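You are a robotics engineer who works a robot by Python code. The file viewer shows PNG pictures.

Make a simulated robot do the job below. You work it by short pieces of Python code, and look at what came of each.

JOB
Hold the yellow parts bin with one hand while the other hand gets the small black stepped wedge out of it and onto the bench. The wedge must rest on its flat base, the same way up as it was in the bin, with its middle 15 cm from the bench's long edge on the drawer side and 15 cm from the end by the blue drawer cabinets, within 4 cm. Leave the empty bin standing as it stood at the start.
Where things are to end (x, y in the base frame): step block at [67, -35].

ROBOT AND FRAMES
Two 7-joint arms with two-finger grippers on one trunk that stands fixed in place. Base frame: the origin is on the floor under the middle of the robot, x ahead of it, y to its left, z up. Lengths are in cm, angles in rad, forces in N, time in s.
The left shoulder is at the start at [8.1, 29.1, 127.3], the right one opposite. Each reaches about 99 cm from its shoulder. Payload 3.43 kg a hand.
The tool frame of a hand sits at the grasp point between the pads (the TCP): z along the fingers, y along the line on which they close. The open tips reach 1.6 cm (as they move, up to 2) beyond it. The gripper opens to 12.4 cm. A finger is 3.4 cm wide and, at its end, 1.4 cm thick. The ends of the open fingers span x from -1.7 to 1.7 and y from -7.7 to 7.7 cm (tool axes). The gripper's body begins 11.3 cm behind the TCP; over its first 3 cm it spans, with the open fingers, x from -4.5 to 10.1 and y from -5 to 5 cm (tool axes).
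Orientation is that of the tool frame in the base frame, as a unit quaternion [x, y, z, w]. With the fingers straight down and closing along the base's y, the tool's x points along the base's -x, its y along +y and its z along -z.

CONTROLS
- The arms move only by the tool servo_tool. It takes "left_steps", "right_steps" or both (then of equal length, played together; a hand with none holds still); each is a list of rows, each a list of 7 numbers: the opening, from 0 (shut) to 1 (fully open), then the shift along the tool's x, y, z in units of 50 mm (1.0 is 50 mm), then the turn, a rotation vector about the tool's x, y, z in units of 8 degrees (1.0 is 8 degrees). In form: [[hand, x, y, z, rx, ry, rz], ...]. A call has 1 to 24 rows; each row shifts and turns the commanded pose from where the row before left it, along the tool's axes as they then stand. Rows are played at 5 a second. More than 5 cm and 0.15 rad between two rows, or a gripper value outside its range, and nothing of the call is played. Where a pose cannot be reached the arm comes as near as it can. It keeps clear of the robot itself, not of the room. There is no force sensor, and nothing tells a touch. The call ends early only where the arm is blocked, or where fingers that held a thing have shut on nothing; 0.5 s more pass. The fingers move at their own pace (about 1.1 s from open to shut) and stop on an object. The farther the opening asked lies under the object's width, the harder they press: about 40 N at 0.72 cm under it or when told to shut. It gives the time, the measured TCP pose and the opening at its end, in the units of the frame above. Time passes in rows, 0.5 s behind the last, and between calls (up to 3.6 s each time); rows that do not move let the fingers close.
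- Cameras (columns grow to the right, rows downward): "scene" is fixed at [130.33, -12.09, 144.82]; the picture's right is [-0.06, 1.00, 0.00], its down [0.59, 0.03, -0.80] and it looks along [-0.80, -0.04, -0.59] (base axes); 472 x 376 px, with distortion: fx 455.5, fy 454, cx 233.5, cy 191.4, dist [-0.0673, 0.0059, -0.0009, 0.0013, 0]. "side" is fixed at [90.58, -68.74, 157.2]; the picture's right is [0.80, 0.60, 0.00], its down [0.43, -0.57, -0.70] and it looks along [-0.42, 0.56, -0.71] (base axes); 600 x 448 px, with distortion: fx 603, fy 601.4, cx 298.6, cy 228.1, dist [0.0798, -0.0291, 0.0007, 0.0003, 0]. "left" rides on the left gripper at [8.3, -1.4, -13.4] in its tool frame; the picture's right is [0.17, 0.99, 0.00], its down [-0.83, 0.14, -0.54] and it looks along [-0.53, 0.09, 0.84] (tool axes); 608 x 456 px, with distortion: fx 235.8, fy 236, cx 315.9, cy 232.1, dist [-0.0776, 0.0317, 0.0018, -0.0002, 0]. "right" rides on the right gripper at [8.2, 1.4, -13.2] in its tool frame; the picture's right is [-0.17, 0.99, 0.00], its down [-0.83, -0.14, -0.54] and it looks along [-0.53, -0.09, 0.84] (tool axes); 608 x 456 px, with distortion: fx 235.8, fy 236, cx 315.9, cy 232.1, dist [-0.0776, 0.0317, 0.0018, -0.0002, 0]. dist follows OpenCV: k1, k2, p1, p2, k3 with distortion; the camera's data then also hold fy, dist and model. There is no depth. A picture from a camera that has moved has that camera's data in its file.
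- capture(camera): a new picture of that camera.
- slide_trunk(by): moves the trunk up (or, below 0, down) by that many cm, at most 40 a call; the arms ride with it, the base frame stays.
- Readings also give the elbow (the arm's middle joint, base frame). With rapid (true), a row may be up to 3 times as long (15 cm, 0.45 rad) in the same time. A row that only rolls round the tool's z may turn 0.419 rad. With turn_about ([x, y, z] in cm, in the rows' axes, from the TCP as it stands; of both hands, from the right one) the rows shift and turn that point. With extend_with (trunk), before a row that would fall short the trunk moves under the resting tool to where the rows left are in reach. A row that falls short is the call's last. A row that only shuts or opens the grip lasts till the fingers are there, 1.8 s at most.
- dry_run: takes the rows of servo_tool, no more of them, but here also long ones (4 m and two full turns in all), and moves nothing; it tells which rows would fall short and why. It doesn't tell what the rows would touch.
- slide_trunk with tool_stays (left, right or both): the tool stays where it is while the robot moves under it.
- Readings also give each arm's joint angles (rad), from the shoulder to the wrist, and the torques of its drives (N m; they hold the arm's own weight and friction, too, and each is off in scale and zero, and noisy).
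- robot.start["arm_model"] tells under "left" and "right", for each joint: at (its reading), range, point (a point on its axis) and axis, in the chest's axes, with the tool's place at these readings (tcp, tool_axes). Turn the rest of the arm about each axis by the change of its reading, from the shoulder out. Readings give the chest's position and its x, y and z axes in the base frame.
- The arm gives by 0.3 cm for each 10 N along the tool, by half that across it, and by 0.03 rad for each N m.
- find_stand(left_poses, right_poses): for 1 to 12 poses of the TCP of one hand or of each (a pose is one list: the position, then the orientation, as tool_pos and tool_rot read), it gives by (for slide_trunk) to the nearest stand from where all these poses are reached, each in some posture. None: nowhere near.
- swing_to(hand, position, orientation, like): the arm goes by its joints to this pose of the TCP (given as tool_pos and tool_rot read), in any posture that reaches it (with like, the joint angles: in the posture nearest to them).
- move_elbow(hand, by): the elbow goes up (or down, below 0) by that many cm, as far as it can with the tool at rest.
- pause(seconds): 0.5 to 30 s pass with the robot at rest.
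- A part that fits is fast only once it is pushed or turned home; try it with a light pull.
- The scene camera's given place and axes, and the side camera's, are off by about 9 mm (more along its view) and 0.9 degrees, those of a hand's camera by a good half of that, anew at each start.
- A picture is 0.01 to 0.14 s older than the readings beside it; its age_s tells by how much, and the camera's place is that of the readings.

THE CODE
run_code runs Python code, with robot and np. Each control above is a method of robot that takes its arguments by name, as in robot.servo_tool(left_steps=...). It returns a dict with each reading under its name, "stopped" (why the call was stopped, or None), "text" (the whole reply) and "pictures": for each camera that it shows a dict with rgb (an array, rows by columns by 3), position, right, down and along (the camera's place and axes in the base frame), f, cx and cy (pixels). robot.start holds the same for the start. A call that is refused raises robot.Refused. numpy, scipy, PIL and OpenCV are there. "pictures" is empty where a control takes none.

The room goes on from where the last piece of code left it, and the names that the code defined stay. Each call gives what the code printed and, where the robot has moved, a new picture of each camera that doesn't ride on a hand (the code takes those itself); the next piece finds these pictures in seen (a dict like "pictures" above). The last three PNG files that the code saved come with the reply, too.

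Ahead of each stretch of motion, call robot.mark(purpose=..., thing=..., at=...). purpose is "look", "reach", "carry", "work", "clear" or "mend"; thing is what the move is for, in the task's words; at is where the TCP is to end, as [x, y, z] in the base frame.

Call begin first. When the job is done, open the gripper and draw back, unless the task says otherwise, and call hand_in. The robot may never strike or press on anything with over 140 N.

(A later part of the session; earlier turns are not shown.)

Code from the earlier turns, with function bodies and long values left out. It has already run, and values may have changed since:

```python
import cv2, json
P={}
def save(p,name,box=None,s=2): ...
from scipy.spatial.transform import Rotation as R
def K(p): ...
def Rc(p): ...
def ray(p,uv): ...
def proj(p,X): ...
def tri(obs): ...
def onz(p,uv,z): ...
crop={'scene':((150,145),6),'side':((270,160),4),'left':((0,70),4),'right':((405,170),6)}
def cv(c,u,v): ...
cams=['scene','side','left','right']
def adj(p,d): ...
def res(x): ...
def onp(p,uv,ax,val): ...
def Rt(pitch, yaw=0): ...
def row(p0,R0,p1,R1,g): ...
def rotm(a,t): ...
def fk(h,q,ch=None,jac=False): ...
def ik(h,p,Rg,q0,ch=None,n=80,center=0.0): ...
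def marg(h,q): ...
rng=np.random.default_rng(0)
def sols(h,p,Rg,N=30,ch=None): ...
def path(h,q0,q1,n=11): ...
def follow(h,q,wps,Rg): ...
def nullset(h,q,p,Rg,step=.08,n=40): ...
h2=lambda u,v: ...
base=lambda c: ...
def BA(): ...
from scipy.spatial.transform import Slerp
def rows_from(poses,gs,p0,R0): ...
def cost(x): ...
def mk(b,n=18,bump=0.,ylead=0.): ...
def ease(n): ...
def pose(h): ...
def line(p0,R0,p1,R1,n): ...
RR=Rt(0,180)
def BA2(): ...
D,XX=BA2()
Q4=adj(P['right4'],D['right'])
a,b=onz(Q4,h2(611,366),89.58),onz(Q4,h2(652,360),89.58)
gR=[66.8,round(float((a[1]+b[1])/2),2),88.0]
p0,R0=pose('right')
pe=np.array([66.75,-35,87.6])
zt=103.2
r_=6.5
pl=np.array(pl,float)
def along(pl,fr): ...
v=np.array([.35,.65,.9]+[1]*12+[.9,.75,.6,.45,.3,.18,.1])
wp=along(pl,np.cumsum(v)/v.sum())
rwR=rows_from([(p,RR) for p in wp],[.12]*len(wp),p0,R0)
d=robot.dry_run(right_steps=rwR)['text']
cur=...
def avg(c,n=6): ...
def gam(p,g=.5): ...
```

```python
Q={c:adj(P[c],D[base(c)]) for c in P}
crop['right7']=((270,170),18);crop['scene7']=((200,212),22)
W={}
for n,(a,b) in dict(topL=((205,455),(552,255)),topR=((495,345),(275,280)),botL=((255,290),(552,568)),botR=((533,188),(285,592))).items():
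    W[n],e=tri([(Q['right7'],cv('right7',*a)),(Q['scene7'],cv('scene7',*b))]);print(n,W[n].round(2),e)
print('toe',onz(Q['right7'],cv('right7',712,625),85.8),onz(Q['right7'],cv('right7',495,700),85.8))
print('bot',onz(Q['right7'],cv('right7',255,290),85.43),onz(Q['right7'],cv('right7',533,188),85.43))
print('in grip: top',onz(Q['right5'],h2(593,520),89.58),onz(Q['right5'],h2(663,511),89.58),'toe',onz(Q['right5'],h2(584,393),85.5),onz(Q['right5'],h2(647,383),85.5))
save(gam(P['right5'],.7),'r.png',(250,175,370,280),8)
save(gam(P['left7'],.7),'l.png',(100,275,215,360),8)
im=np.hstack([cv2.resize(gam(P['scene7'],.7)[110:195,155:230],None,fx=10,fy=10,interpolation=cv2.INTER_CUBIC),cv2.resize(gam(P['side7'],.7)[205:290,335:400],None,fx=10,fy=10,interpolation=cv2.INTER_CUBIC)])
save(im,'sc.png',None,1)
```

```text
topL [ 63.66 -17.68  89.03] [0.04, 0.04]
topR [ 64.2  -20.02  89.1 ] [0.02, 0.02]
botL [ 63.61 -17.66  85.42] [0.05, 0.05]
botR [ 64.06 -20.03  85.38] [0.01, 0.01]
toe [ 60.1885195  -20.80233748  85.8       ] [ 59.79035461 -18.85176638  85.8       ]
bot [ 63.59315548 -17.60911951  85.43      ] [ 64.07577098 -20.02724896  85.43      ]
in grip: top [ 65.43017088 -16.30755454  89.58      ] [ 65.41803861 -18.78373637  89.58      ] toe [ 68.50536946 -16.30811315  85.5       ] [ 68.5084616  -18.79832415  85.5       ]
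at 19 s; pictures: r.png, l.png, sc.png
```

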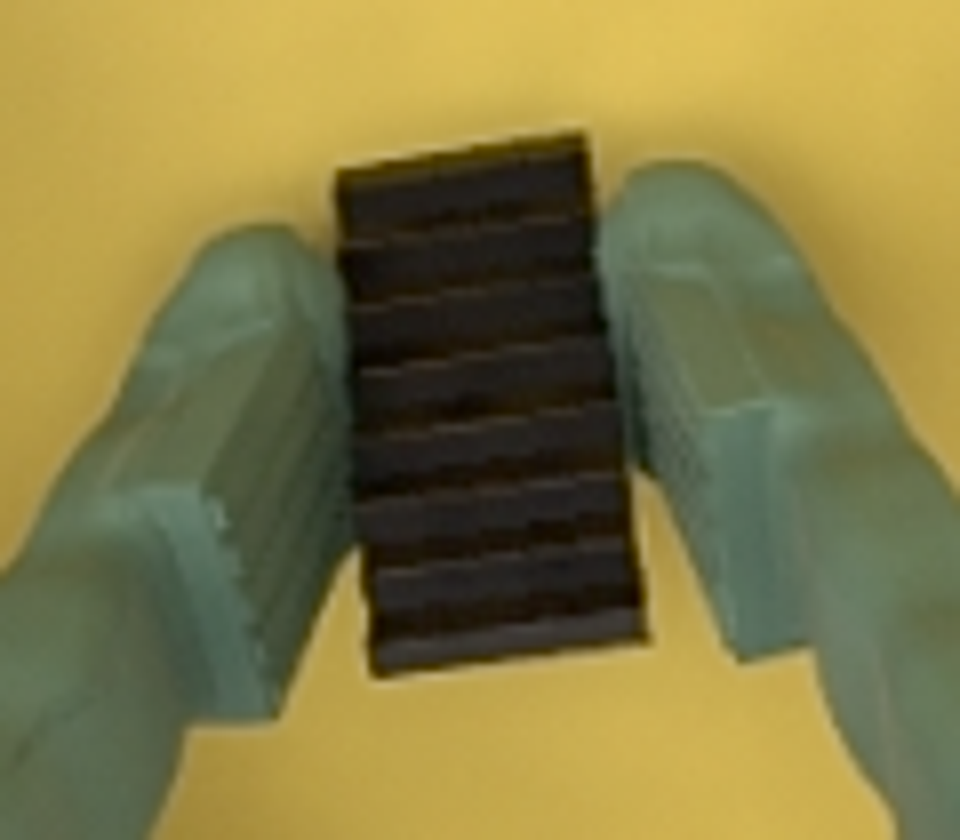

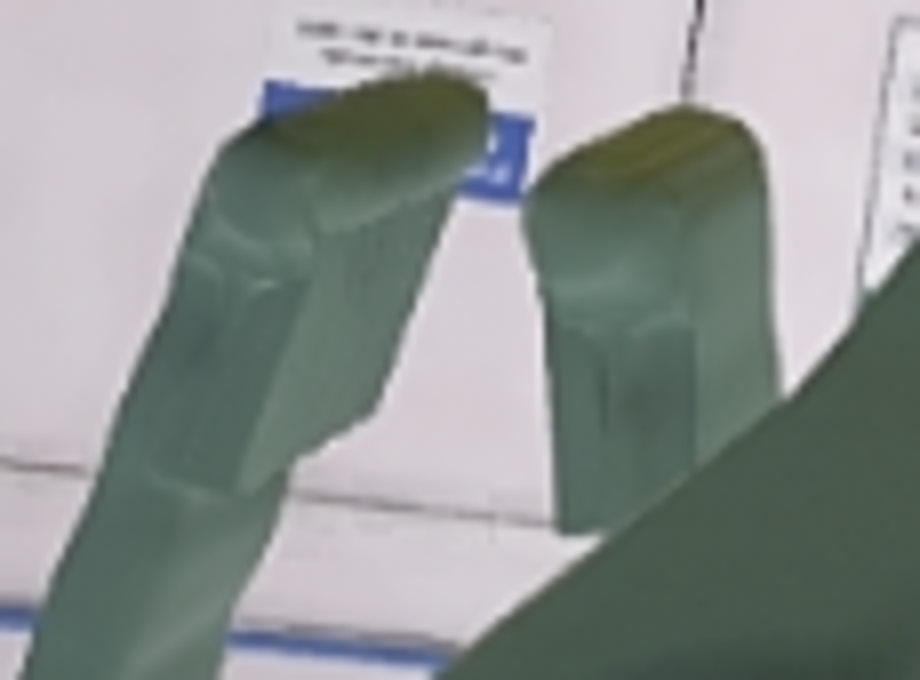

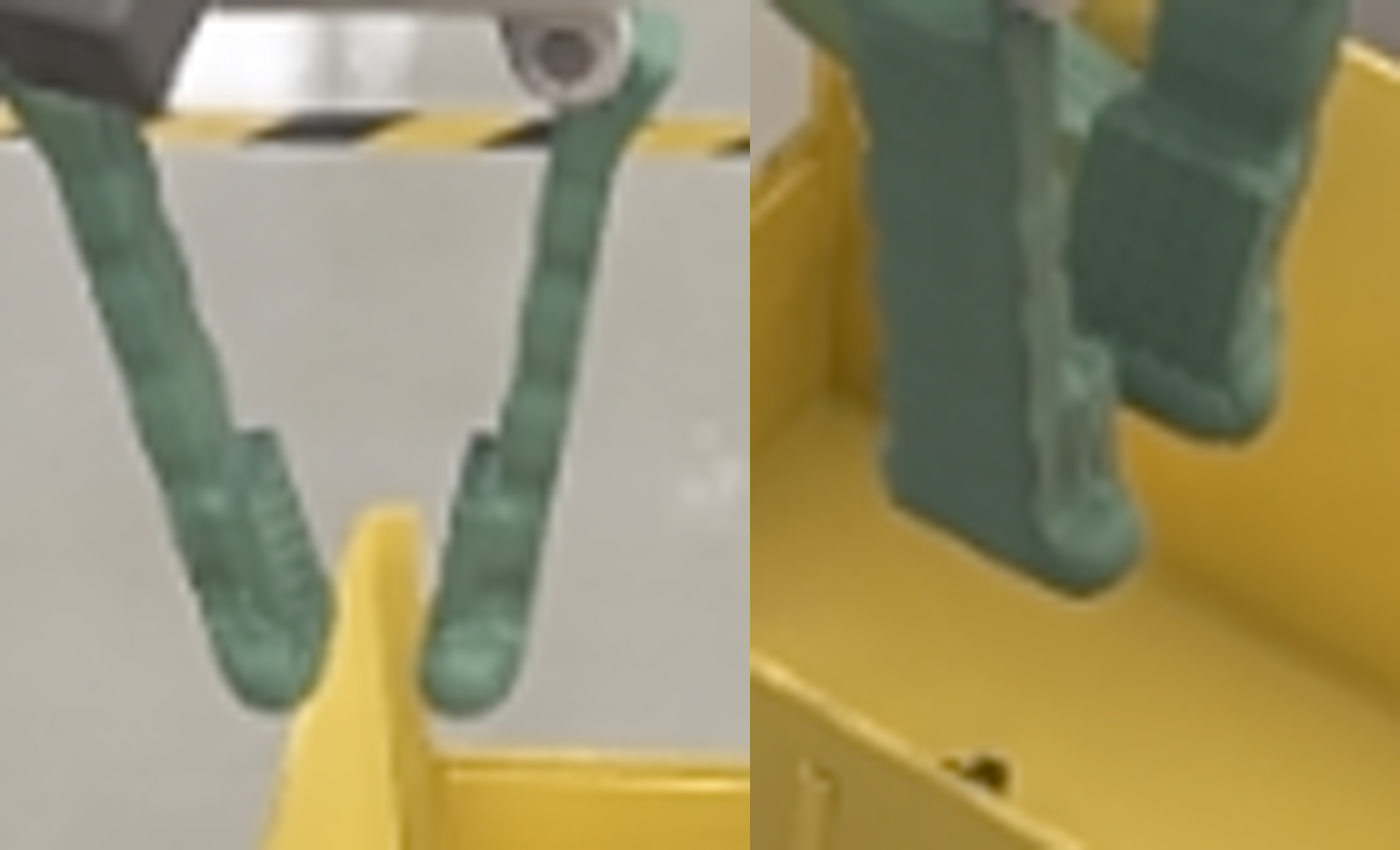

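```python
from scipy.optimize import minimize
def boxes(L,H,Wd,n=8):
    out=[]
    for i in range(n):
        out.append(np.array([[x,y,z] for x in(0,L*(n-i)/n) for y in(-Wd/2,Wd/2) for z in(0,H*(i+1)/n)]))
    return np.array(out)
def sil(p,box,org,Rw,L,H,Wd,ss=8):
    B=boxes(L,H,Wd);uv=proj(p,Rw.apply(B.reshape(-1,3))+org).reshape(-1,8,2)
    m=np.zeros(((box[3]-box[1])*ss,(box[2]-box[0])*ss),np.uint8)
    for u in uv:
        q=((u-[box[0],box[1]]+.5)*ss-.5)*16
        cv2.fillConvexPoly(m,cv2.convexHull(q.round().astype(np.int32)),255,cv2.LINE_8,4)
    m=cv2.resize(m.astype(np.float32)/255,(box[2]-box[0],box[3]-box[1]),interpolation=cv2.INTER_AREA)
    return cv2.GaussianBlur(m,(0,0),.5)
def alpha(p,box):
    r=p['rgb'][box[1]:box[3],box[0]:box[2],0].astype(float);bg=np.percentile(r,75)
    return np.clip((0.8*bg-r)/(0.8*bg-0.33*bg),0,1)
def bx(c,X,m):
    u=proj(Q[c],X)[0];return (int(u[0]-m),int(u[1]-m),int(u[0]+m),int(u[1]+m))
V0=[('right2',bx('right2',[66.7,-17.3,87],22)),('right3',bx('right3',[66.7,-17.3,87],26)),('left3',(238,70,288,119))]
A0=[alpha(P[c],b) for c,b in V0]
def r0(x): return np.concatenate([(sil(Q[c],b,x[:3],R.from_euler('z',x[3]),*x[4:7])-a).ravel() for (c,b),a in zip(V0,A0)])
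def gn(f,x,h,it=15):
    x=np.array(x,float)
    for i in range(it):
        r=f(x);J=np.array([(f(x+h*np.eye(len(x))[k])-f(x-h*np.eye(len(x))[k]))/(2*h) for k in range(len(x))]).T
        x=x-np.clip(np.linalg.solve(J.T@J+1e-2*np.eye(len(x)),J.T@r),-.3,.3)
    return x,(f(x)**2).sum()
x0,c0=gn(r0,[65.5,-17.34,85.43,0,3.2,4.15,2.5],.03);print('start fit',x0.round(3),c0)
V7=[('right7',(272,172,318,216)),('scene7',(204,216,234,242))]
A7=[alpha(P[c],b) for c,b in V7]
rgb=P['right7']['rgb'][172:216,272:318].astype(int);occ=cv2.dilate(((rgb[...,1]-rgb[...,0])>8).astype(np.uint8),np.ones((5,5)))
M7=[1-occ,1]
def r7(x,LH=None):
    L,H=LH if LH is not None else x[4:6]
    return np.concatenate([((sil(Q[c],b,x[:3],R.from_euler('z',x[3]),L,H,x0[6])-a)*m).ravel() for (c,b),a,m in zip(V7,A7,M7)])
print('free',*gn(r7,[63.85,-18.85,85.4,np.radians(192),3.7,3.7],.03))
xa,ca=gn(lambda x:r7(x,(x0[4],x0[5])),[63.85,-18.85,85.4,np.radians(192)],.03);print('on base',xa,ca)
xb_,cb=gn(lambda x:r7(x,(x0[5],x0[4])),[63.85,-18.85,85.4,np.radians(192)],.03);print('on back',xb_,cb)
def overlay(c,box,org,Rw,L,H,Wd,s=14,n=8):
    im=cv2.resize(gam(P[c],.55)[box[1]:box[3],box[0]:box[2]],None,fx=s,fy=s,interpolation=cv2.INTER_CUBIC).copy()
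    pr=[(0,0)]
    for i in range(n): pr+=[(L*(n-i)/n,H*i/n),(L*(n-i)/n,H*(i+1)/n)]
    pr+=[(0,H)];us=[]
    for y in(-Wd/2,Wd/2):
        u=((proj(Q[c],Rw.apply([[a,y,b] for a,b in pr])+org)-box[:2]+.5)*s).astype(np.int32);us.append(u);cv2.polylines(im,[u],True,(255,0,0),1)
    for i in(0,1,-1): cv2.line(im,tuple(map(int,us[0][i])),tuple(map(int,us[1][i])),(255,0,0),1)
    return im
rowsI=[]
for x,LH in((xa,(x0[4],x0[5])),(xb_,(x0[5],x0[4]))):
    rowsI.append(np.hstack([overlay(c,b,x[:3],R.from_euler('z',x[3]),*LH,x0[6],s=12) for c,b in[('right7',(276,175,316,215)),('scene7',(200,210,240,250)),('side7',(338,268,378,308))]]))
save(np.vstack(rowsI),'fit.png',None,1)
```

```text
start fit [ 65.459 -17.33   85.462  -0.005   3.161   3.982   2.451] 27.31902054192854
free [ 63.80023321 -18.85122769  85.38191402   3.31259219   3.89394116   3.26258629] 7.1809029753133125
on base [ 63.69776382 -18.90911066  85.17447549   3.27638975] 77.76684152234483
on back [ 63.79873677 -18.83579672  85.34518295   3.31716543] 9.010264090175525
at 19 s; pictures: fit.png
```

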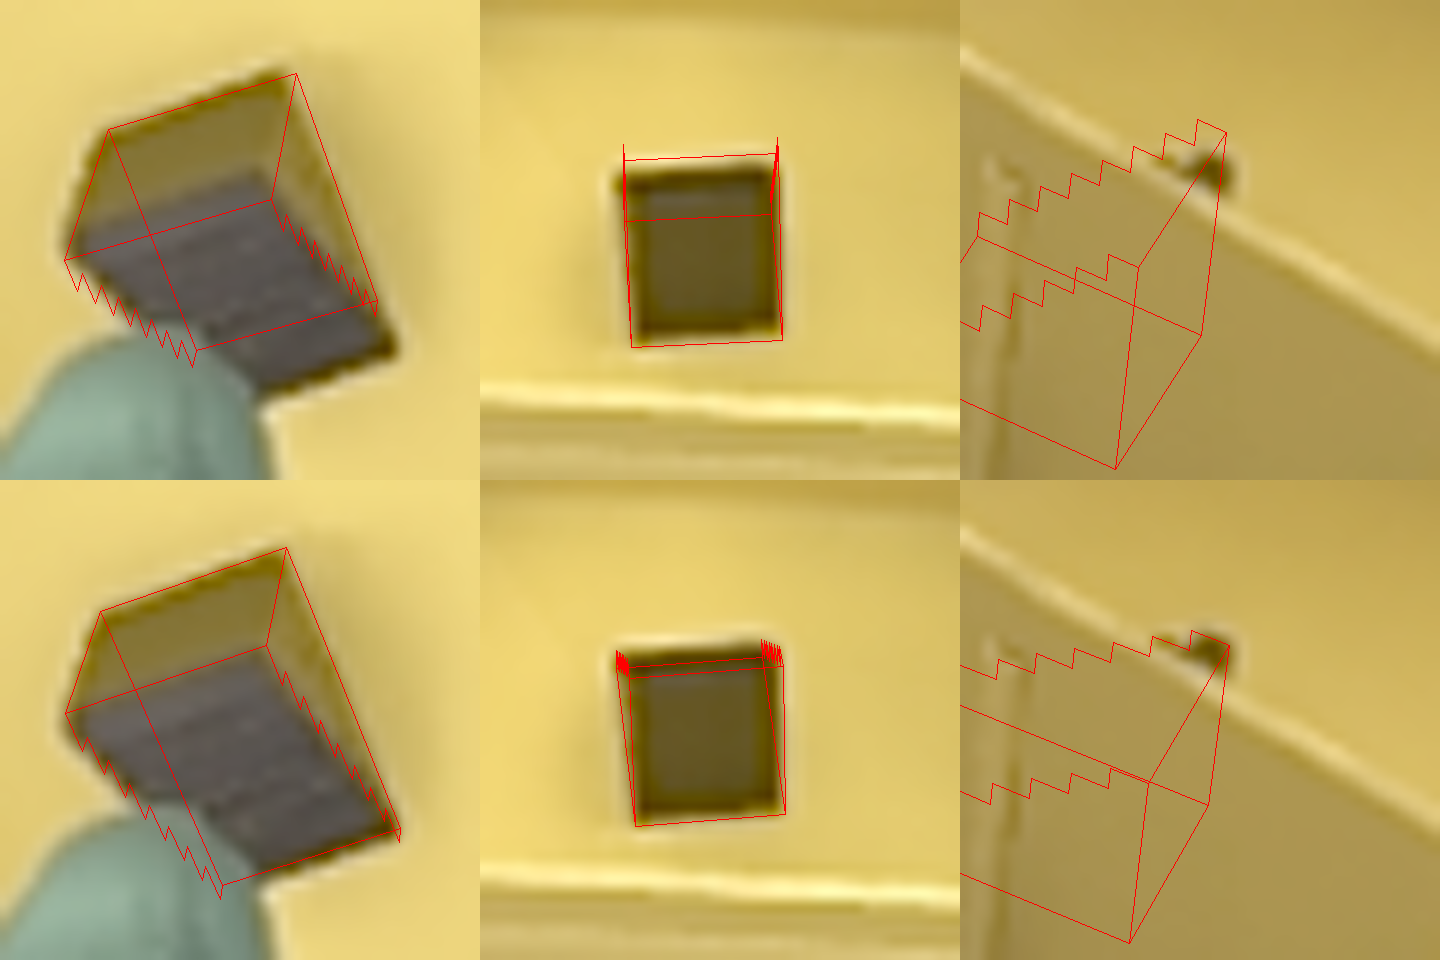

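```python
from scipy.spatial import cKDTree
print('right rim outer',[onz(Q['right7'],h2(*uv),97.55).round(2) for uv in[(638,88),(660,270),(693,560)]],'inner',[onz(Q['right7'],h2(*uv),97.55).round(2) for uv in[(630,92),(654,270)]])
def grid(xr,yr,zr,s=.4):
    g=[np.linspace(a,b,max(2,int((b-a)/s)+1)) for a,b in(xr,yr,zr)];return np.array(np.meshgrid(*g)).reshape(3,-1).T
def handpts(w,side):
    out=[]
    for sg in(-1,1):
        for z in np.linspace(-11.3,1.7,34):
            f=(z+10.7)/11.9;yc=3.9*(1-f)+(w/2+.7)*f;t=.7 if z>-8 else .7+(-8-z)*.22
            out.append(grid((-1.6,1.6),(yc-.7,yc+t),(z,z+.01))*[1,sg,1])
    out+=[grid((-2.4,2.4),(-5.2,5.2),(-16.5,-11.6)),grid((-4.5,-2),(-2,2),(-15.5,-11.3)),grid((6.3,10.3),(side*1.6-2,side*1.6+2),(-16.5,-12)),grid((3,7),(-1,1),(-17,-14.5))]
    c=grid((-4.2,4.2),(-4.2,4.2),(-20,-16));out.append(c[np.hypot(c[:,0],c[:,1])<4.2])
    c=grid((-6,6),(-6,6),(-30,-19),.6);out.append(c[np.linalg.norm(c-[0,0,-24.5],axis=1)<6])
    return np.vstack(out)
pl_,Rl_=pose('left');TL=cKDTree(Rl_.apply(handpts(.3,-1))+pl_)
TB=cKDTree(np.vstack([grid((55.2,78.8),(-25.1,-24.75),(85,97.6),.25),grid((55.2,78.8),(-10.5,-10.1),(85,97.6),.25),grid((55.2,55.6),(-25,-10),(85,91.8),.25),grid((55.2,55.6),(-25,-23.7),(85,97.6),.25),grid((77.3,78.8),(-25,-10),(85,97.6),.25)]))
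def clr(p,Rr,w):
    X=Rr.apply(handpts(w,1))+p;return 'left %.1f bin %.1f low %.1f'%(TL.query(X)[0].min(),TB.query(X)[0].min(),X[:,2].min())
def Rg(az,pitch,roll=180): return R.from_euler('z',az,degrees=True)*Rt(pitch,roll)
for pitch,roll in [(0,180),(10,180),(20,0),(30,0),(45,180)]:
    print(pitch,roll,clr(np.array([62.5,-18.95,87.6+pitch*.006]),Rg(10,pitch,roll),4.7))
q=np.array(cur['right_joint angles'])
q=follow('right',q,[[62.5,-19,100],[62.5,-19,87.6]],Rg(10,0))
for az in (0,10,25,40):
    print('az',az);qq=follow('right',q,[[66,-35,100],[67,-35,87.4]],Rg(az,0))
    for pt in(15,30,45): qq=follow('right',qq,[[67,-35,87.4]],Rg(az,pt))
    print(clr(np.array([67,-35,87.4]),Rg(az,45),4.7),'|',clr(np.array([67,-35,87.4]),Rg(az,45,0),4.7))
```

```text
right rim outer [array([ 77.99, -25.11,  97.55]), array([ 71.72, -25.03,  97.55]), array([ 55.29, -24.79,  97.55])] inner [array([ 77.92, -24.81,  97.55]), array([ 71.76, -24.78,  97.55])]
0 180 left 1.8 bin 0.6 low 85.9
10 180 left 1.2 bin 0.2 low 85.7
20 0 left 0.7 bin 0.1 low 85.6
30 0 left 0.2 bin 0.0 low 85.5
45 180 left 0.2 bin 0.0 low 85.5
[62.5, -19, 100] [ 2.49  0.31 -2.15  1.52 -1.15  0.42 -0.56] 0.0 m 0.32 sv 10.7 elb [ 43. -38. 141.] w [ 59. -18. 132.]
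[62.5, -19, 87.6] [ 2.23  0.31 -2.1   1.43 -1.11  0.21 -0.61] 0.0 m 0.36 sv 10.7 elb [ 45. -38. 131.] w [ 61. -18. 120.]
az 0
[66, -35, 100] [ 2.49  0.52 -2.23  1.36 -1.21  0.44 -0.77] 0.0 m 0.26 sv 9.5 elb [ 41. -46. 139.] w [ 64. -33. 132.]
[67, -35, 87.4] [ 2.2   0.51 -2.13  1.22 -1.14  0.27 -0.84] 0.0 m 0.33 sv 9.0 elb [ 43. -46. 130.] w [ 66. -33. 120.]
[67, -35, 87.4] [ 2.12  0.72 -1.92  1.54 -1.07 -0.15 -0.77] 0.0 m 0.4 sv 12.4 elb [ 39. -52. 127.] w [ 59. -36. 119.]
[67, -35, 87.4] [ 1.87  0.89 -1.63  1.76 -0.98 -0.54 -0.86] 0.0 m 0.48 sv 11.7 elb [ 34. -57. 122.] w [ 54. -38. 116.]
[67, -35, 87.4] [ 1.33  0.97 -1.1   1.9  -0.68 -0.87 -1.3 ] 0.0 m 0.61 sv 7.1 elb [ 27. -59. 112.] w [ 47. -41. 110.]
left 13.8 bin 4.5 low 85.1 | left 13.8 bin 4.5 low 85.1
az 10
[66, -35, 100] [ 2.49  0.52 -2.23  1.36 -1.21  0.44 -0.95] 0.0 m 0.26 sv 9.5 elb [ 41. -46. 139.] w [ 64. -33. 132.]
[67, -35, 87.4] [ 2.2   0.51 -2.13  1.22 -1.14  0.27 -1.01] 0.0 m 0.33 sv 9.0 elb [ 43. -46. 130.] w [ 66. -33. 120.]
[67, -35, 87.4] [ 2.1   0.75 -1.89  1.53 -1.05 -0.12 -0.98] 0.0 m 0.41 sv 12.3 elb [ 38. -53. 127.] w [ 59. -37. 119.]
[67, -35, 87.4] [ 1.8   0.94 -1.53  1.74 -0.94 -0.46 -1.12] 0.0 m 0.53 sv 12.4 elb [ 32. -58. 120.] w [ 53. -41. 116.]
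[67, -35, 87.4] [ 1.3   1.03 -1.08  1.88 -0.61 -0.68 -1.5 ] 0.0 m 0.64 sv 9.0 elb [ 25. -61. 113.] w [ 47. -44. 109.]
left 16.5 bin 5.8 low 85.1 | left 16.5 bin 5.8 low 85.1
az 25
[66, -35, 100] [ 2.49  0.52 -2.23  1.36 -1.21  0.44 -1.21] 0.0 m 0.26 sv 9.5 elb [ 41. -46. 139.] w [ 64. -33. 132.]
[67, -35, 87.4] [ 2.2   0.51 -2.13  1.22 -1.14  0.27 -1.27] 0.0 m 0.33 sv 9.0 elb [ 43. -46. 130.] w [ 66. -33. 120.]
[67, -35, 87.4] [ 2.08  0.78 -1.86  1.5  -1.03 -0.05 -1.28] 0.0 m 0.43 sv 12.0 elb [ 38. -54. 127.] w [ 60. -39. 119.]
[67, -35, 87.4] [ 1.76  0.98 -1.48  1.69 -0.89 -0.29 -1.45] 0.0 m 0.58 sv 13.7 elb [ 31. -59. 120.] w [ 54. -44. 115.]
[67, -35, 87.4] [ 1.33  1.08 -1.1   1.8  -0.59 -0.38 -1.72] 0.0 m 0.71 sv 11.8 elb [ 24. -62. 114.] w [ 47. -47. 110.]
left 19.1 bin 5.5 low 85.1 | left 19.1 bin 5.5 low 85.1
az 40
[66, -35, 100] [ 2.49  0.52 -2.23  1.36 -1.21  0.44 -1.47] 0.0 m 0.26 sv 9.5 elb [ 41. -46. 139.] w [ 64. -33. 132.]
[67, -35, 87.4] [ 2.2   0.51 -2.13  1.22 -1.13  0.27 -1.53] 0.0 m 0.33 sv 9.0 elb [ 43. -46. 130.] w [ 66. -33. 120.]
[67, -35, 87.4] [ 2.08  0.78 -1.86  1.45 -1.02  0.04 -1.58] 0.0 m 0.45 sv 11.4 elb [ 38. -54. 127.] w [ 60. -40. 119.]
[67, -35, 87.4] [ 1.79  0.98 -1.51  1.6  -0.87 -0.09 -1.74] 0.0 m 0.6 sv 12.7 elb [ 31. -59. 121.] w [ 55. -46. 115.]
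[67, -35, 87.4] [ 1.44  1.09 -1.2   1.67 -0.62 -0.08 -1.92] 0.0 m 0.84 sv 12.8 elb [ 25. -62. 116.] w [ 50. -50. 110.]
left 20.4 bin 5.6 low 85.1 | left 20.4 bin 5.6 low 85.1
at 19 s; pictures: none, as the robot has not moved
```

```python
p0,R0=pose('right');R1=Rg(10,0);g2=np.array([62.5,-18.8,87.7])
t=np.linspace(0,1,20)[:,None];c1=np.array([62.5,-18.8,102.8]);c2=np.array([62.5,-18.8,97])
pl=np.vstack([(1-t)**2*p0+2*t*(1-t)*c1+t**2*c2,g2])
v=np.array([.4,.75,1,1,1,1,1,1,.85,.65,.45,.25,.12]);fr=np.cumsum(v)/v.sum();wp=along(pl,fr)
sl=Slerp([0,1],R.concatenate([R0,R1]));ps_=[(p,sl(min(1,f/.45))) for p,f in zip(wp,fr)]
gs=np.interp(np.arange(len(v)),[0,3],[.18,.38])
for (p,Rr),g in zip(ps_,gs): print(p.round(1),clr(p,Rr,g*12.4))
rwR=rows_from(ps_,gs,p0,R0)
d=robot.dry_run(right_steps=rwR)['text'];print(d)
if 'every row' in d:
    robot.mark(purpose='mend',thing='small black stepped wedge',at=[float(x) for x in g2])
    cur=robot.servo_tool(right_steps=rwR);print(cur['text'])
    P['right8']=avg('right',3);P['left8']=avg('left',1);Q['right8']=adj(P['right8'],D['right'])
    save(P['left8'],'l.png');save(P['right8'],'r0.png')
    save(overlay('right8',(250,175,370,280),xb_[:3],R.from_euler('z',xb_[3]),4,3.2,2.5,s=8),'r.png',None,1)
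```

```text
[ 66.  -22.2 103.2] left 9.7 bin 3.9 low 101.4
[ 65.  -21.2 102.8] left 8.0 bin 3.5 low 101.1
[ 63.8 -20.  101.8] left 5.7 bin 2.8 low 100.1
[ 62.9 -19.2 100.2] left 3.6 bin 1.9 low 98.5
[ 62.6 -18.9  98.3] left 2.9 bin 1.9 low 96.6
[ 62.5 -18.8  96.3] left 2.7 bin 1.8 low 94.6
[ 62.5 -18.8  94.3] left 2.6 bin 1.7 low 92.6
[ 62.5 -18.8  92.3] left 2.4 bin 1.5 low 90.6
[ 62.5 -18.8  90.6] left 2.3 bin 1.4 low 88.9
[ 62.5 -18.8  89.3] left 2.2 bin 1.2 low 87.6
[ 62.5 -18.8  88.4] left 1.9 bin 1.0 low 86.7
[ 62.5 -18.8  87.9] left 1.8 bin 0.8 low 86.2
[ 62.5 -18.8  87.7] left 1.7 bin 0.8 low 86.0
every row is in reach
time: 22.2
left_tool_pos: [60.12, -10.29, 94.69]
left_tool_rot: [-0.003, 0.885, -0.003, 0.466]
left_grip_width: 0.29
left_joint angles: [1.454, -0.017, -1.449, 1.689, -0.183, -1.705, 1.637]
left_joint torques: [21.33, -7.82, 8.27, 7.61, 1.29, 0.03, 0.32]
left_elbow: [39.28, 25.34, 105.23]
right_tool_pos: [62.5, -18.89, 87.6]
right_tool_rot: [0.996, 0.085, -0.001, 0.0]
right_grip_width: 4.68
right_joint angles: [2.269, 0.281, -2.183, 1.438, -1.038, 0.253, -0.574]
right_joint torques: [24.18, 1.06, 7.58, -1.43, 0.1, -0.2, -0.02]
right_elbow: [45.38, -37.34, 132.78]
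right joints allow a turn about the tool's z of: [3.665, -2.618]
trunk travel left (down, up): [-43.0, 16.1]
chest position: [6.39, 0.13, 128.23]
chest axes: [[0.8744, 0.0, -0.4852], [0.0, 1.0, -0.0001], [0.4852, 0.0001, 0.8744]]
at 22 s; pictures: scene, side, l.png, r0.png, r.png
```

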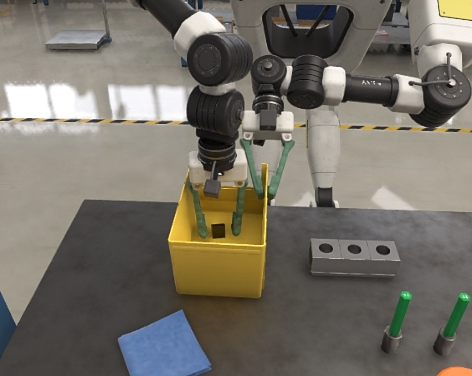

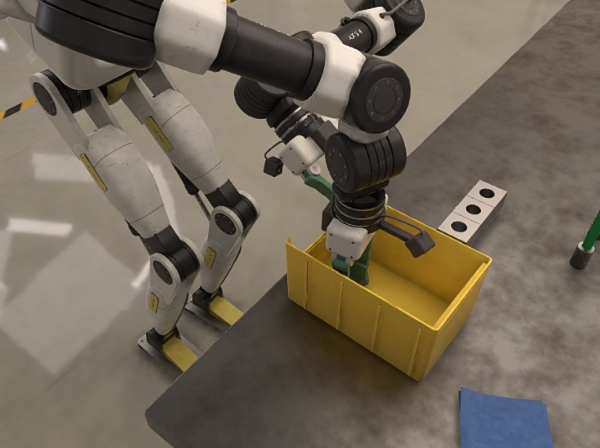

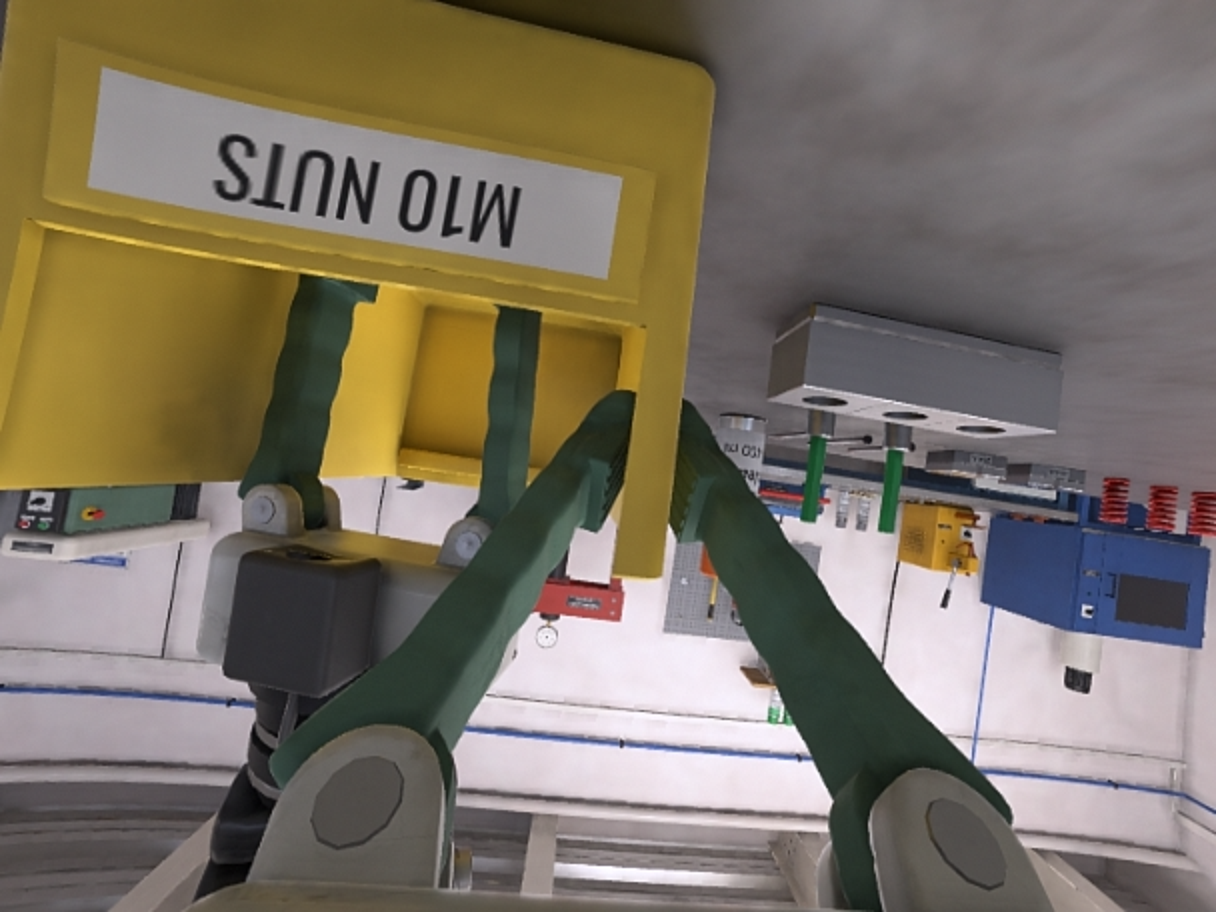

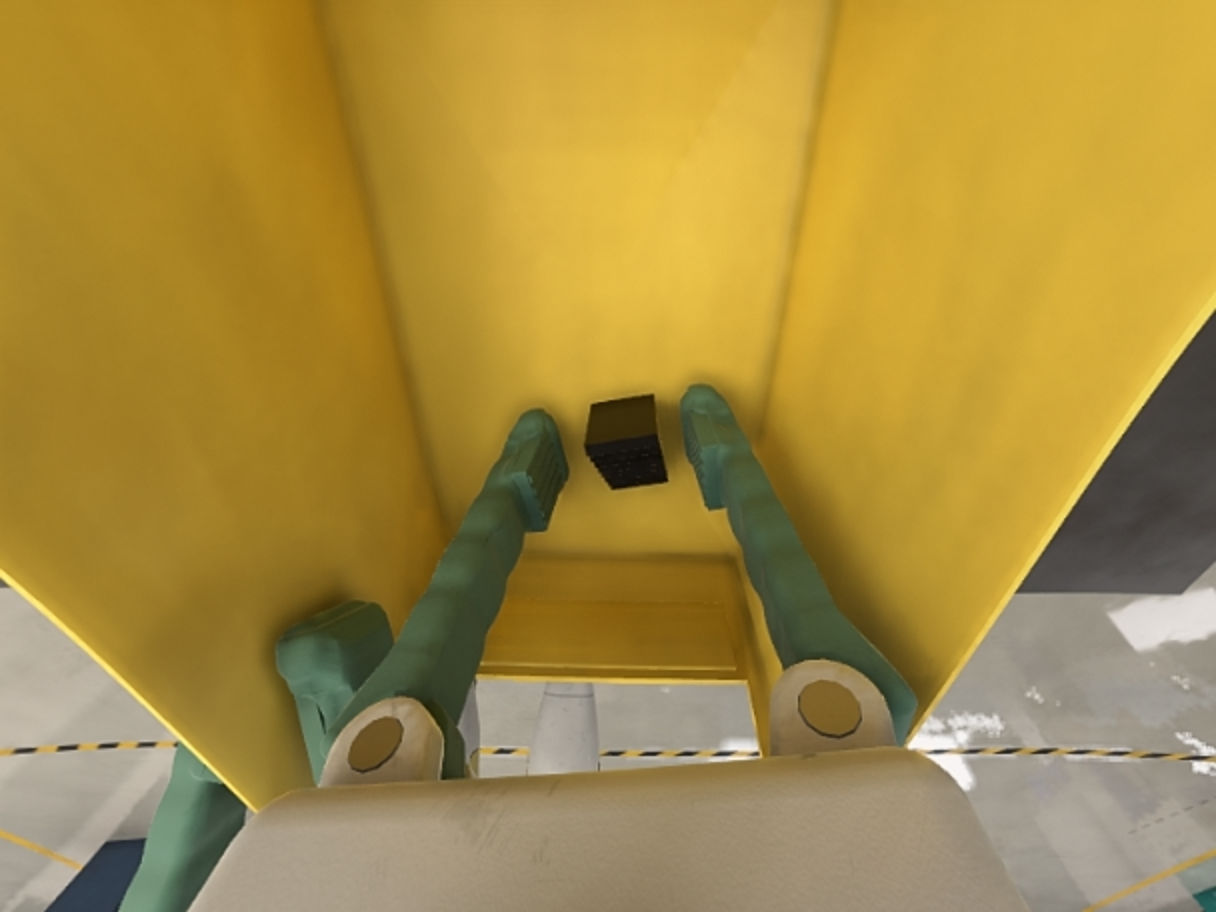

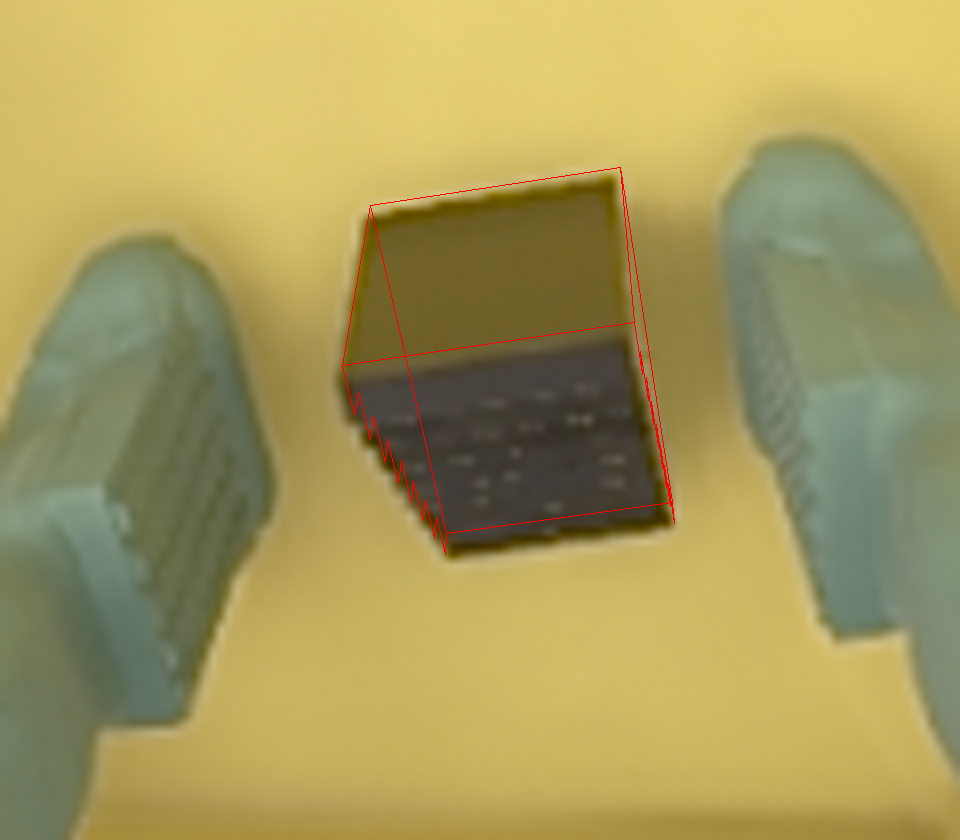

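```python
Z=[0,0,0,0,0,0]
cur=robot.servo_tool(right_steps=[[0]+Z]);print(cur['time'],cur['right_tool_pos'],cur['right_grip_width'],cur['stopped'])
a=robot.capture(camera='right')['pictures']['right']
robot.mark(purpose='carry',thing='small black stepped wedge',at=[67,-35,87.3])
p0,R0=pose('right')
cur=robot.servo_tool(right_steps=rows_from(line(p0,R0,p0+[0.3,0,2.5],R1,3),[0]*3,p0,R0));print(cur['text'])
b=robot.capture(camera='right')['pictures']['right']
G=[a,b]
def strip(G,name='g.png'): save(np.hstack([gam(p,.55)[180:270,270:355] for p in G]),name,None,6)
strip(G)
```

```text
22.9 [62.5, -18.85, 87.57] 2.45 None
time: 24.0
left_tool_pos: [60.1, -10.31, 94.68]
left_tool_rot: [-0.003, 0.885, -0.003, 0.466]
left_grip_width: 0.29
left_joint angles: [1.456, -0.017, -1.452, 1.689, -0.182, -1.705, 1.639]
left_joint torques: [20.11, -8.19, 10.67, 7.8, 1.07, -0.14, 0.04]
left_elbow: [39.28, 25.34, 105.23]
right_tool_pos: [62.96, -18.82, 90.24]
right_tool_rot: [0.996, 0.088, -0.001, 0.0]
right_grip_width: 2.45
right_joint angles: [2.309, 0.286, -2.166, 1.449, -1.07, 0.284, -0.581]
right_joint torques: [24.07, 0.4, 7.63, -2.35, 0.06, -0.09, -0.1]
right_elbow: [45.45, -37.57, 134.14]
right joints allow a turn about the tool's z of: [3.665, -2.618]
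trunk travel left (down, up): [-43.0, 16.1]
chest position: [6.4, 0.12, 128.23]
chest axes: [[0.8744, 0.0, -0.4852], [0.0, 1.0, 0.0], [0.4852, 0.0, 0.8744]]
at 24 s; pictures: scene, side, g.png
```

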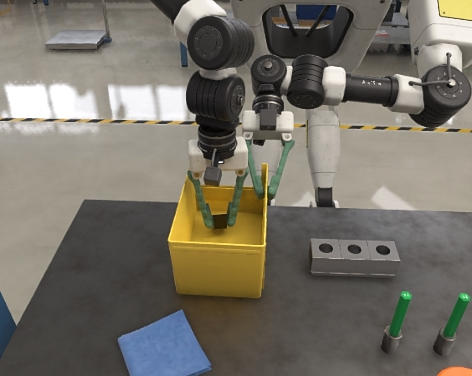

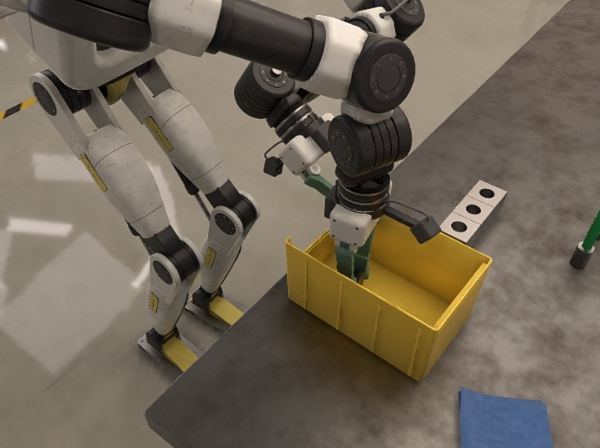

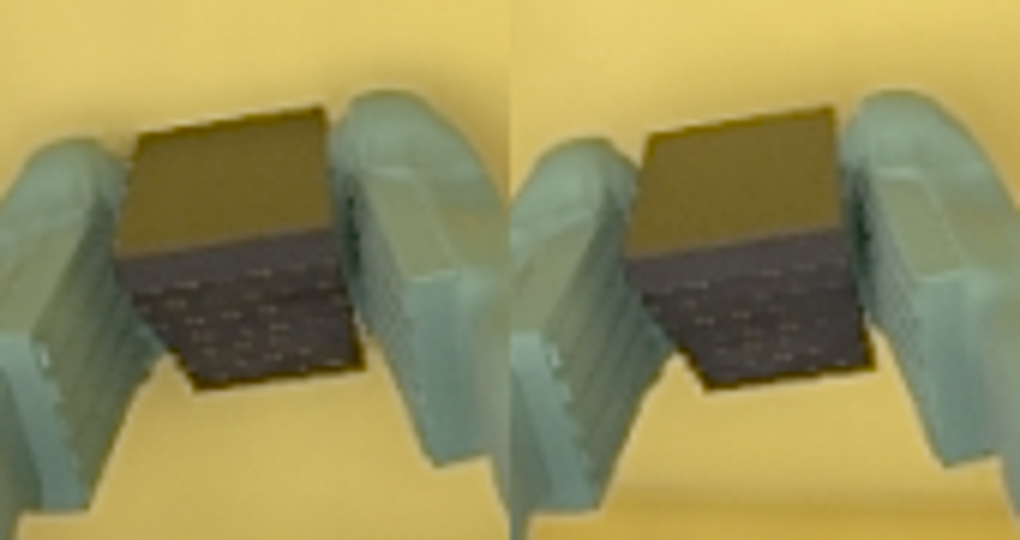

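```python
p0,R0=pose('right');pe=np.array([67,-35,87.38])
pl=[p0];r_=4.5;zt=102.3
for t in np.linspace(0,np.pi/2,12): pl.append([63.8+.7*t/1.57,p0[1]-r_*(1-np.cos(t)),zt-r_+r_*np.sin(t)])
r_=6.5
for t in np.linspace(0,np.pi/2,12): pl.append([65.5+1.5*np.sin(t),-35+r_-r_*np.sin(t),zt-r_+r_*np.cos(t)])
pl.append(pe);pl=np.array(pl,float)
v=np.array([.3,.6,.85]+[1]*14+[.9,.75,.6,.45,.3,.18,.1]);wp=along(pl,np.cumsum(v)/v.sum())
for p in wp[3:16:2]: print(p.round(1),clr(p,R1,2.5))
rwR=rows_from([(p,R1) for p in wp],[0]*len(wp),p0,R0)
d=robot.dry_run(right_steps=rwR)['text'];print(d)
if 'every row' in d:
    robot.mark(purpose='carry',thing='small black stepped wedge',at=[float(x) for x in pe])
    cur=robot.servo_tool(right_steps=rwR);print(cur['text'])
    for c in('right','side','scene'): P[c+'9']=avg(c,3);Q[c+'9']=adj(P[c+'9'],D[c])
    G.append(P['right9']);strip(G)
    save(gam(P['side9'],.7),'s.png',(250,320,350,410),9);save(gam(P['scene9'],.7),'sc.png',(90,205,170,275),10)
```

```text
[ 63.6 -18.8  95.8] left 3.9 bin 2.5 low 94.1
[ 64.  -19.3  99.8] left 5.1 bin 2.7 low 98.1
[ 64.4 -22.4 102.2] left 8.6 bin 2.9 low 100.5
[ 65.1 -26.4 102.3] left 12.4 bin 3.0 low 100.6
[ 65.9 -30.3 102. ] left 16.2 bin 3.6 low 100.3
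[ 66.7 -33.6  99.8] left 19.1 bin 5.7 low 98.1
[ 67.  -35.   96.1] left 19.4 bin 6.5 low 94.4
every row is in reach
time: 29.1
left_tool_pos: [60.12, -10.31, 94.7]
left_tool_rot: [-0.003, 0.885, -0.003, 0.466]
left_grip_width: 0.29
left_joint angles: [1.454, -0.017, -1.452, 1.689, -0.168, -1.705, 1.625]
left_joint torques: [20.88, -7.56, 8.22, 7.27, 1.06, 0.13, 0.36]
left_elbow: [39.66, 25.08, 105.35]
right_tool_pos: [66.9, -34.94, 87.31]
right_tool_rot: [0.996, 0.087, 0.003, 0.001]
right_grip_width: 2.45
right_joint angles: [2.227, 0.506, -2.189, 1.246, -1.086, 0.29, -0.972]
right_joint torques: [25.43, 0.02, 7.63, -1.94, 0.08, -0.1, -0.08]
right_elbow: [42.89, -45.5, 130.95]
right joints allow a turn about the tool's z of: [4.189, -2.094]
trunk travel left (down, up): [-43.0, 16.1]
chest position: [6.2, -0.11, 128.29]
chest axes: [[0.8747, 0.0, -0.4847], [0.0, 1.0, 0.0001], [0.4847, -0.0001, 0.8747]]
at 29 s; pictures: scene, side, g.png, s.png, sc.png
```

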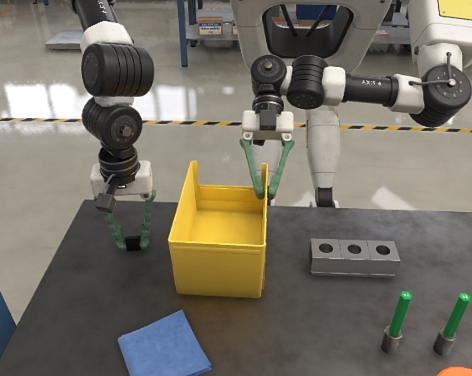

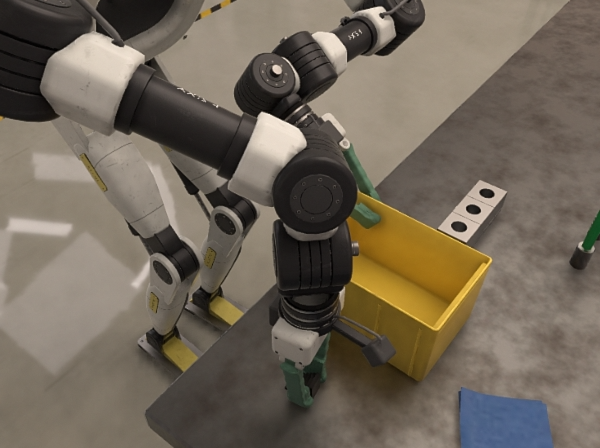

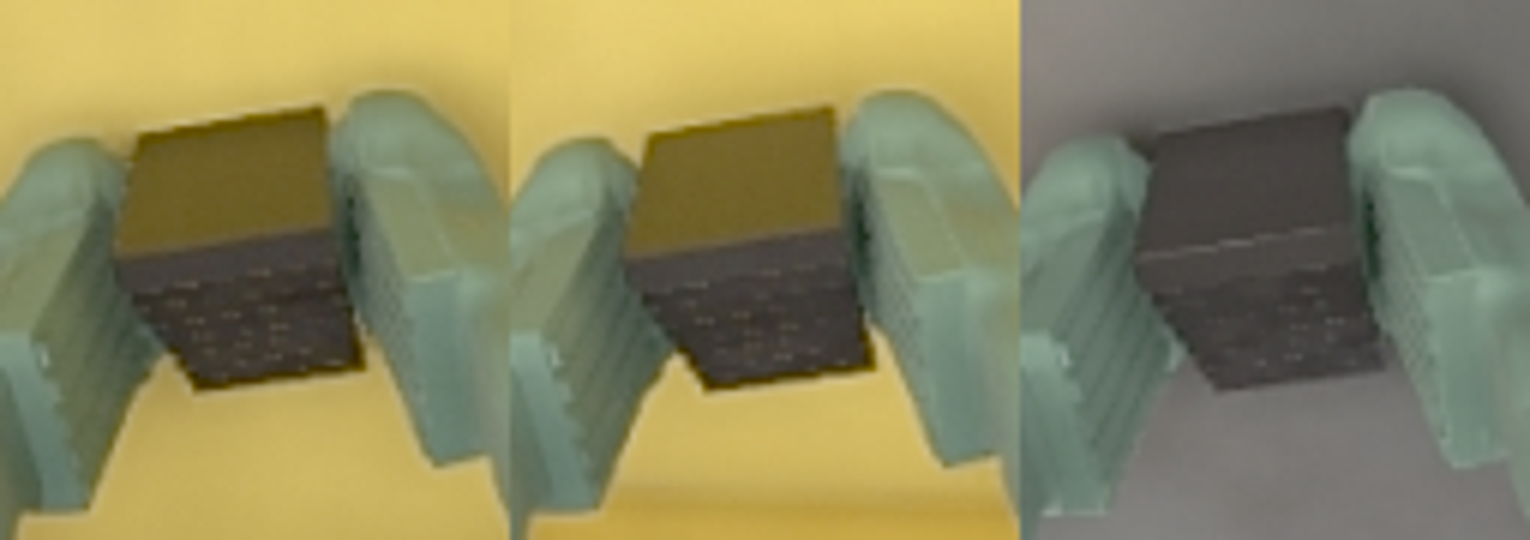

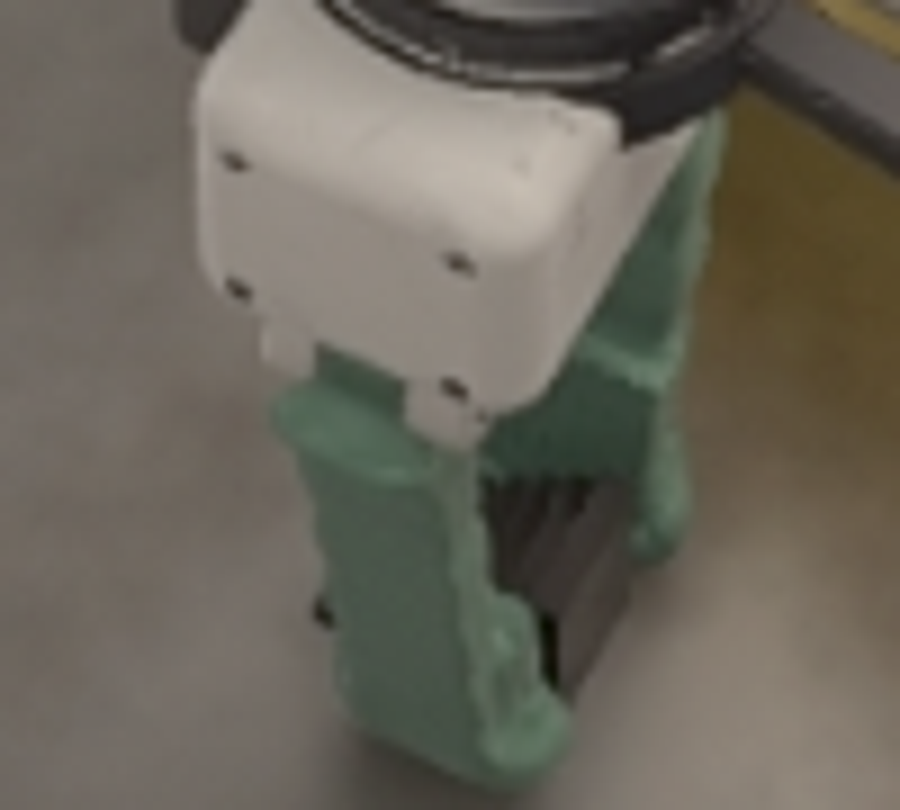

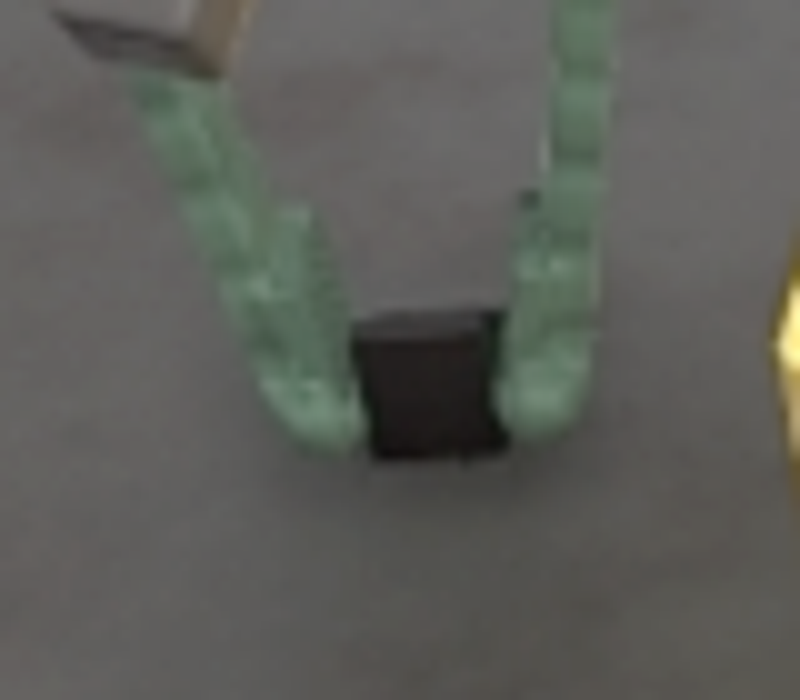

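```python
def tipov(c,box,p,Rr,w,s=10,zc=1.2,hl=1.0,r=.7):
    im=cv2.resize(gam(P[c],.6)[box[1]:box[3],box[0]:box[2]],None,fx=s,fy=s,interpolation=cv2.INTER_CUBIC).copy()
    sp=rng.normal(size=(1500,3));sp/=np.linalg.norm(sp,axis=1)[:,None]
    for sg in(-1,1):
        X=np.vstack([sp*r+[x,sg*(w/2+r),zc] for x in(-hl,hl)])
        u=((proj(Q[c],Rr.apply(X)+p)-box[:2]+.5)*s).astype(np.int32);cv2.polylines(im,[cv2.convexHull(u)],True,(255,0,0),1)
    return im
p0,R0=pose('right')
save(np.hstack([tipov('side9',(275,360,335,420),p0,R0,2.45),tipov('right9',(275,185,350,245),p0,R0,2.45)]),'t1.png',None,1)
save(np.hstack([tipov('right8',(130,285,210,365),*pose('left'),.3,s=8),tipov('left7',(115,275,205,355),np.array([66.59,-22.78,103.28]),R.from_quat([1,-.003,.001,-.004]),1.5,s=8)]),'t2.png',None,1)
ud=-np.array([np.cos(np.radians(10)),np.sin(np.radians(10)),0]);O=p0-1.22*ud;O[2]=85.1
g3=O+1.77*ud+[0,0,2.42];R3=Rg(10,36);print(O,g3)
rw=rows_from([(g3,R3),(g3+[0,0,2.5],R3)],[.33,0],p0,R0)+[[0,0,0,0,0,0,90/8]]*2
print(robot.dry_run(right_steps=rw)['text'])
for a in range(0,181,30):
    Rr=R3*R.from_euler('z',a,degrees=True);print(a,(g3+Rr.apply([10,1.4,-12])).round(0),clr(g3+[0,0,2],Rr,2.5))
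```

```text
[ 68.10146546 -34.72814922  85.1       ] [ 66.35835574 -35.0355065   87.52      ]
every row is in reach
0 [ 68. -36. 103.] left 16.3 bin 5.8 low 87.2
30 [ 67. -41. 102.] left 15.9 bin 5.7 low 86.6
60 [ 64. -45.  99.] left 16.7 bin 6.4 low 86.4
90 [ 60. -46.  96.] left 16.8 bin 6.7 low 86.6
120 [ 56. -45.  94.] left 16.7 bin 6.3 low 86.4
150 [ 53. -41.  92.] left 15.8 bin 5.7 low 86.6
180 [ 51. -36.  91.] left 16.3 bin 5.8 low 87.2
at 29 s; pictures: scene, side, t1.png, t2.png
```

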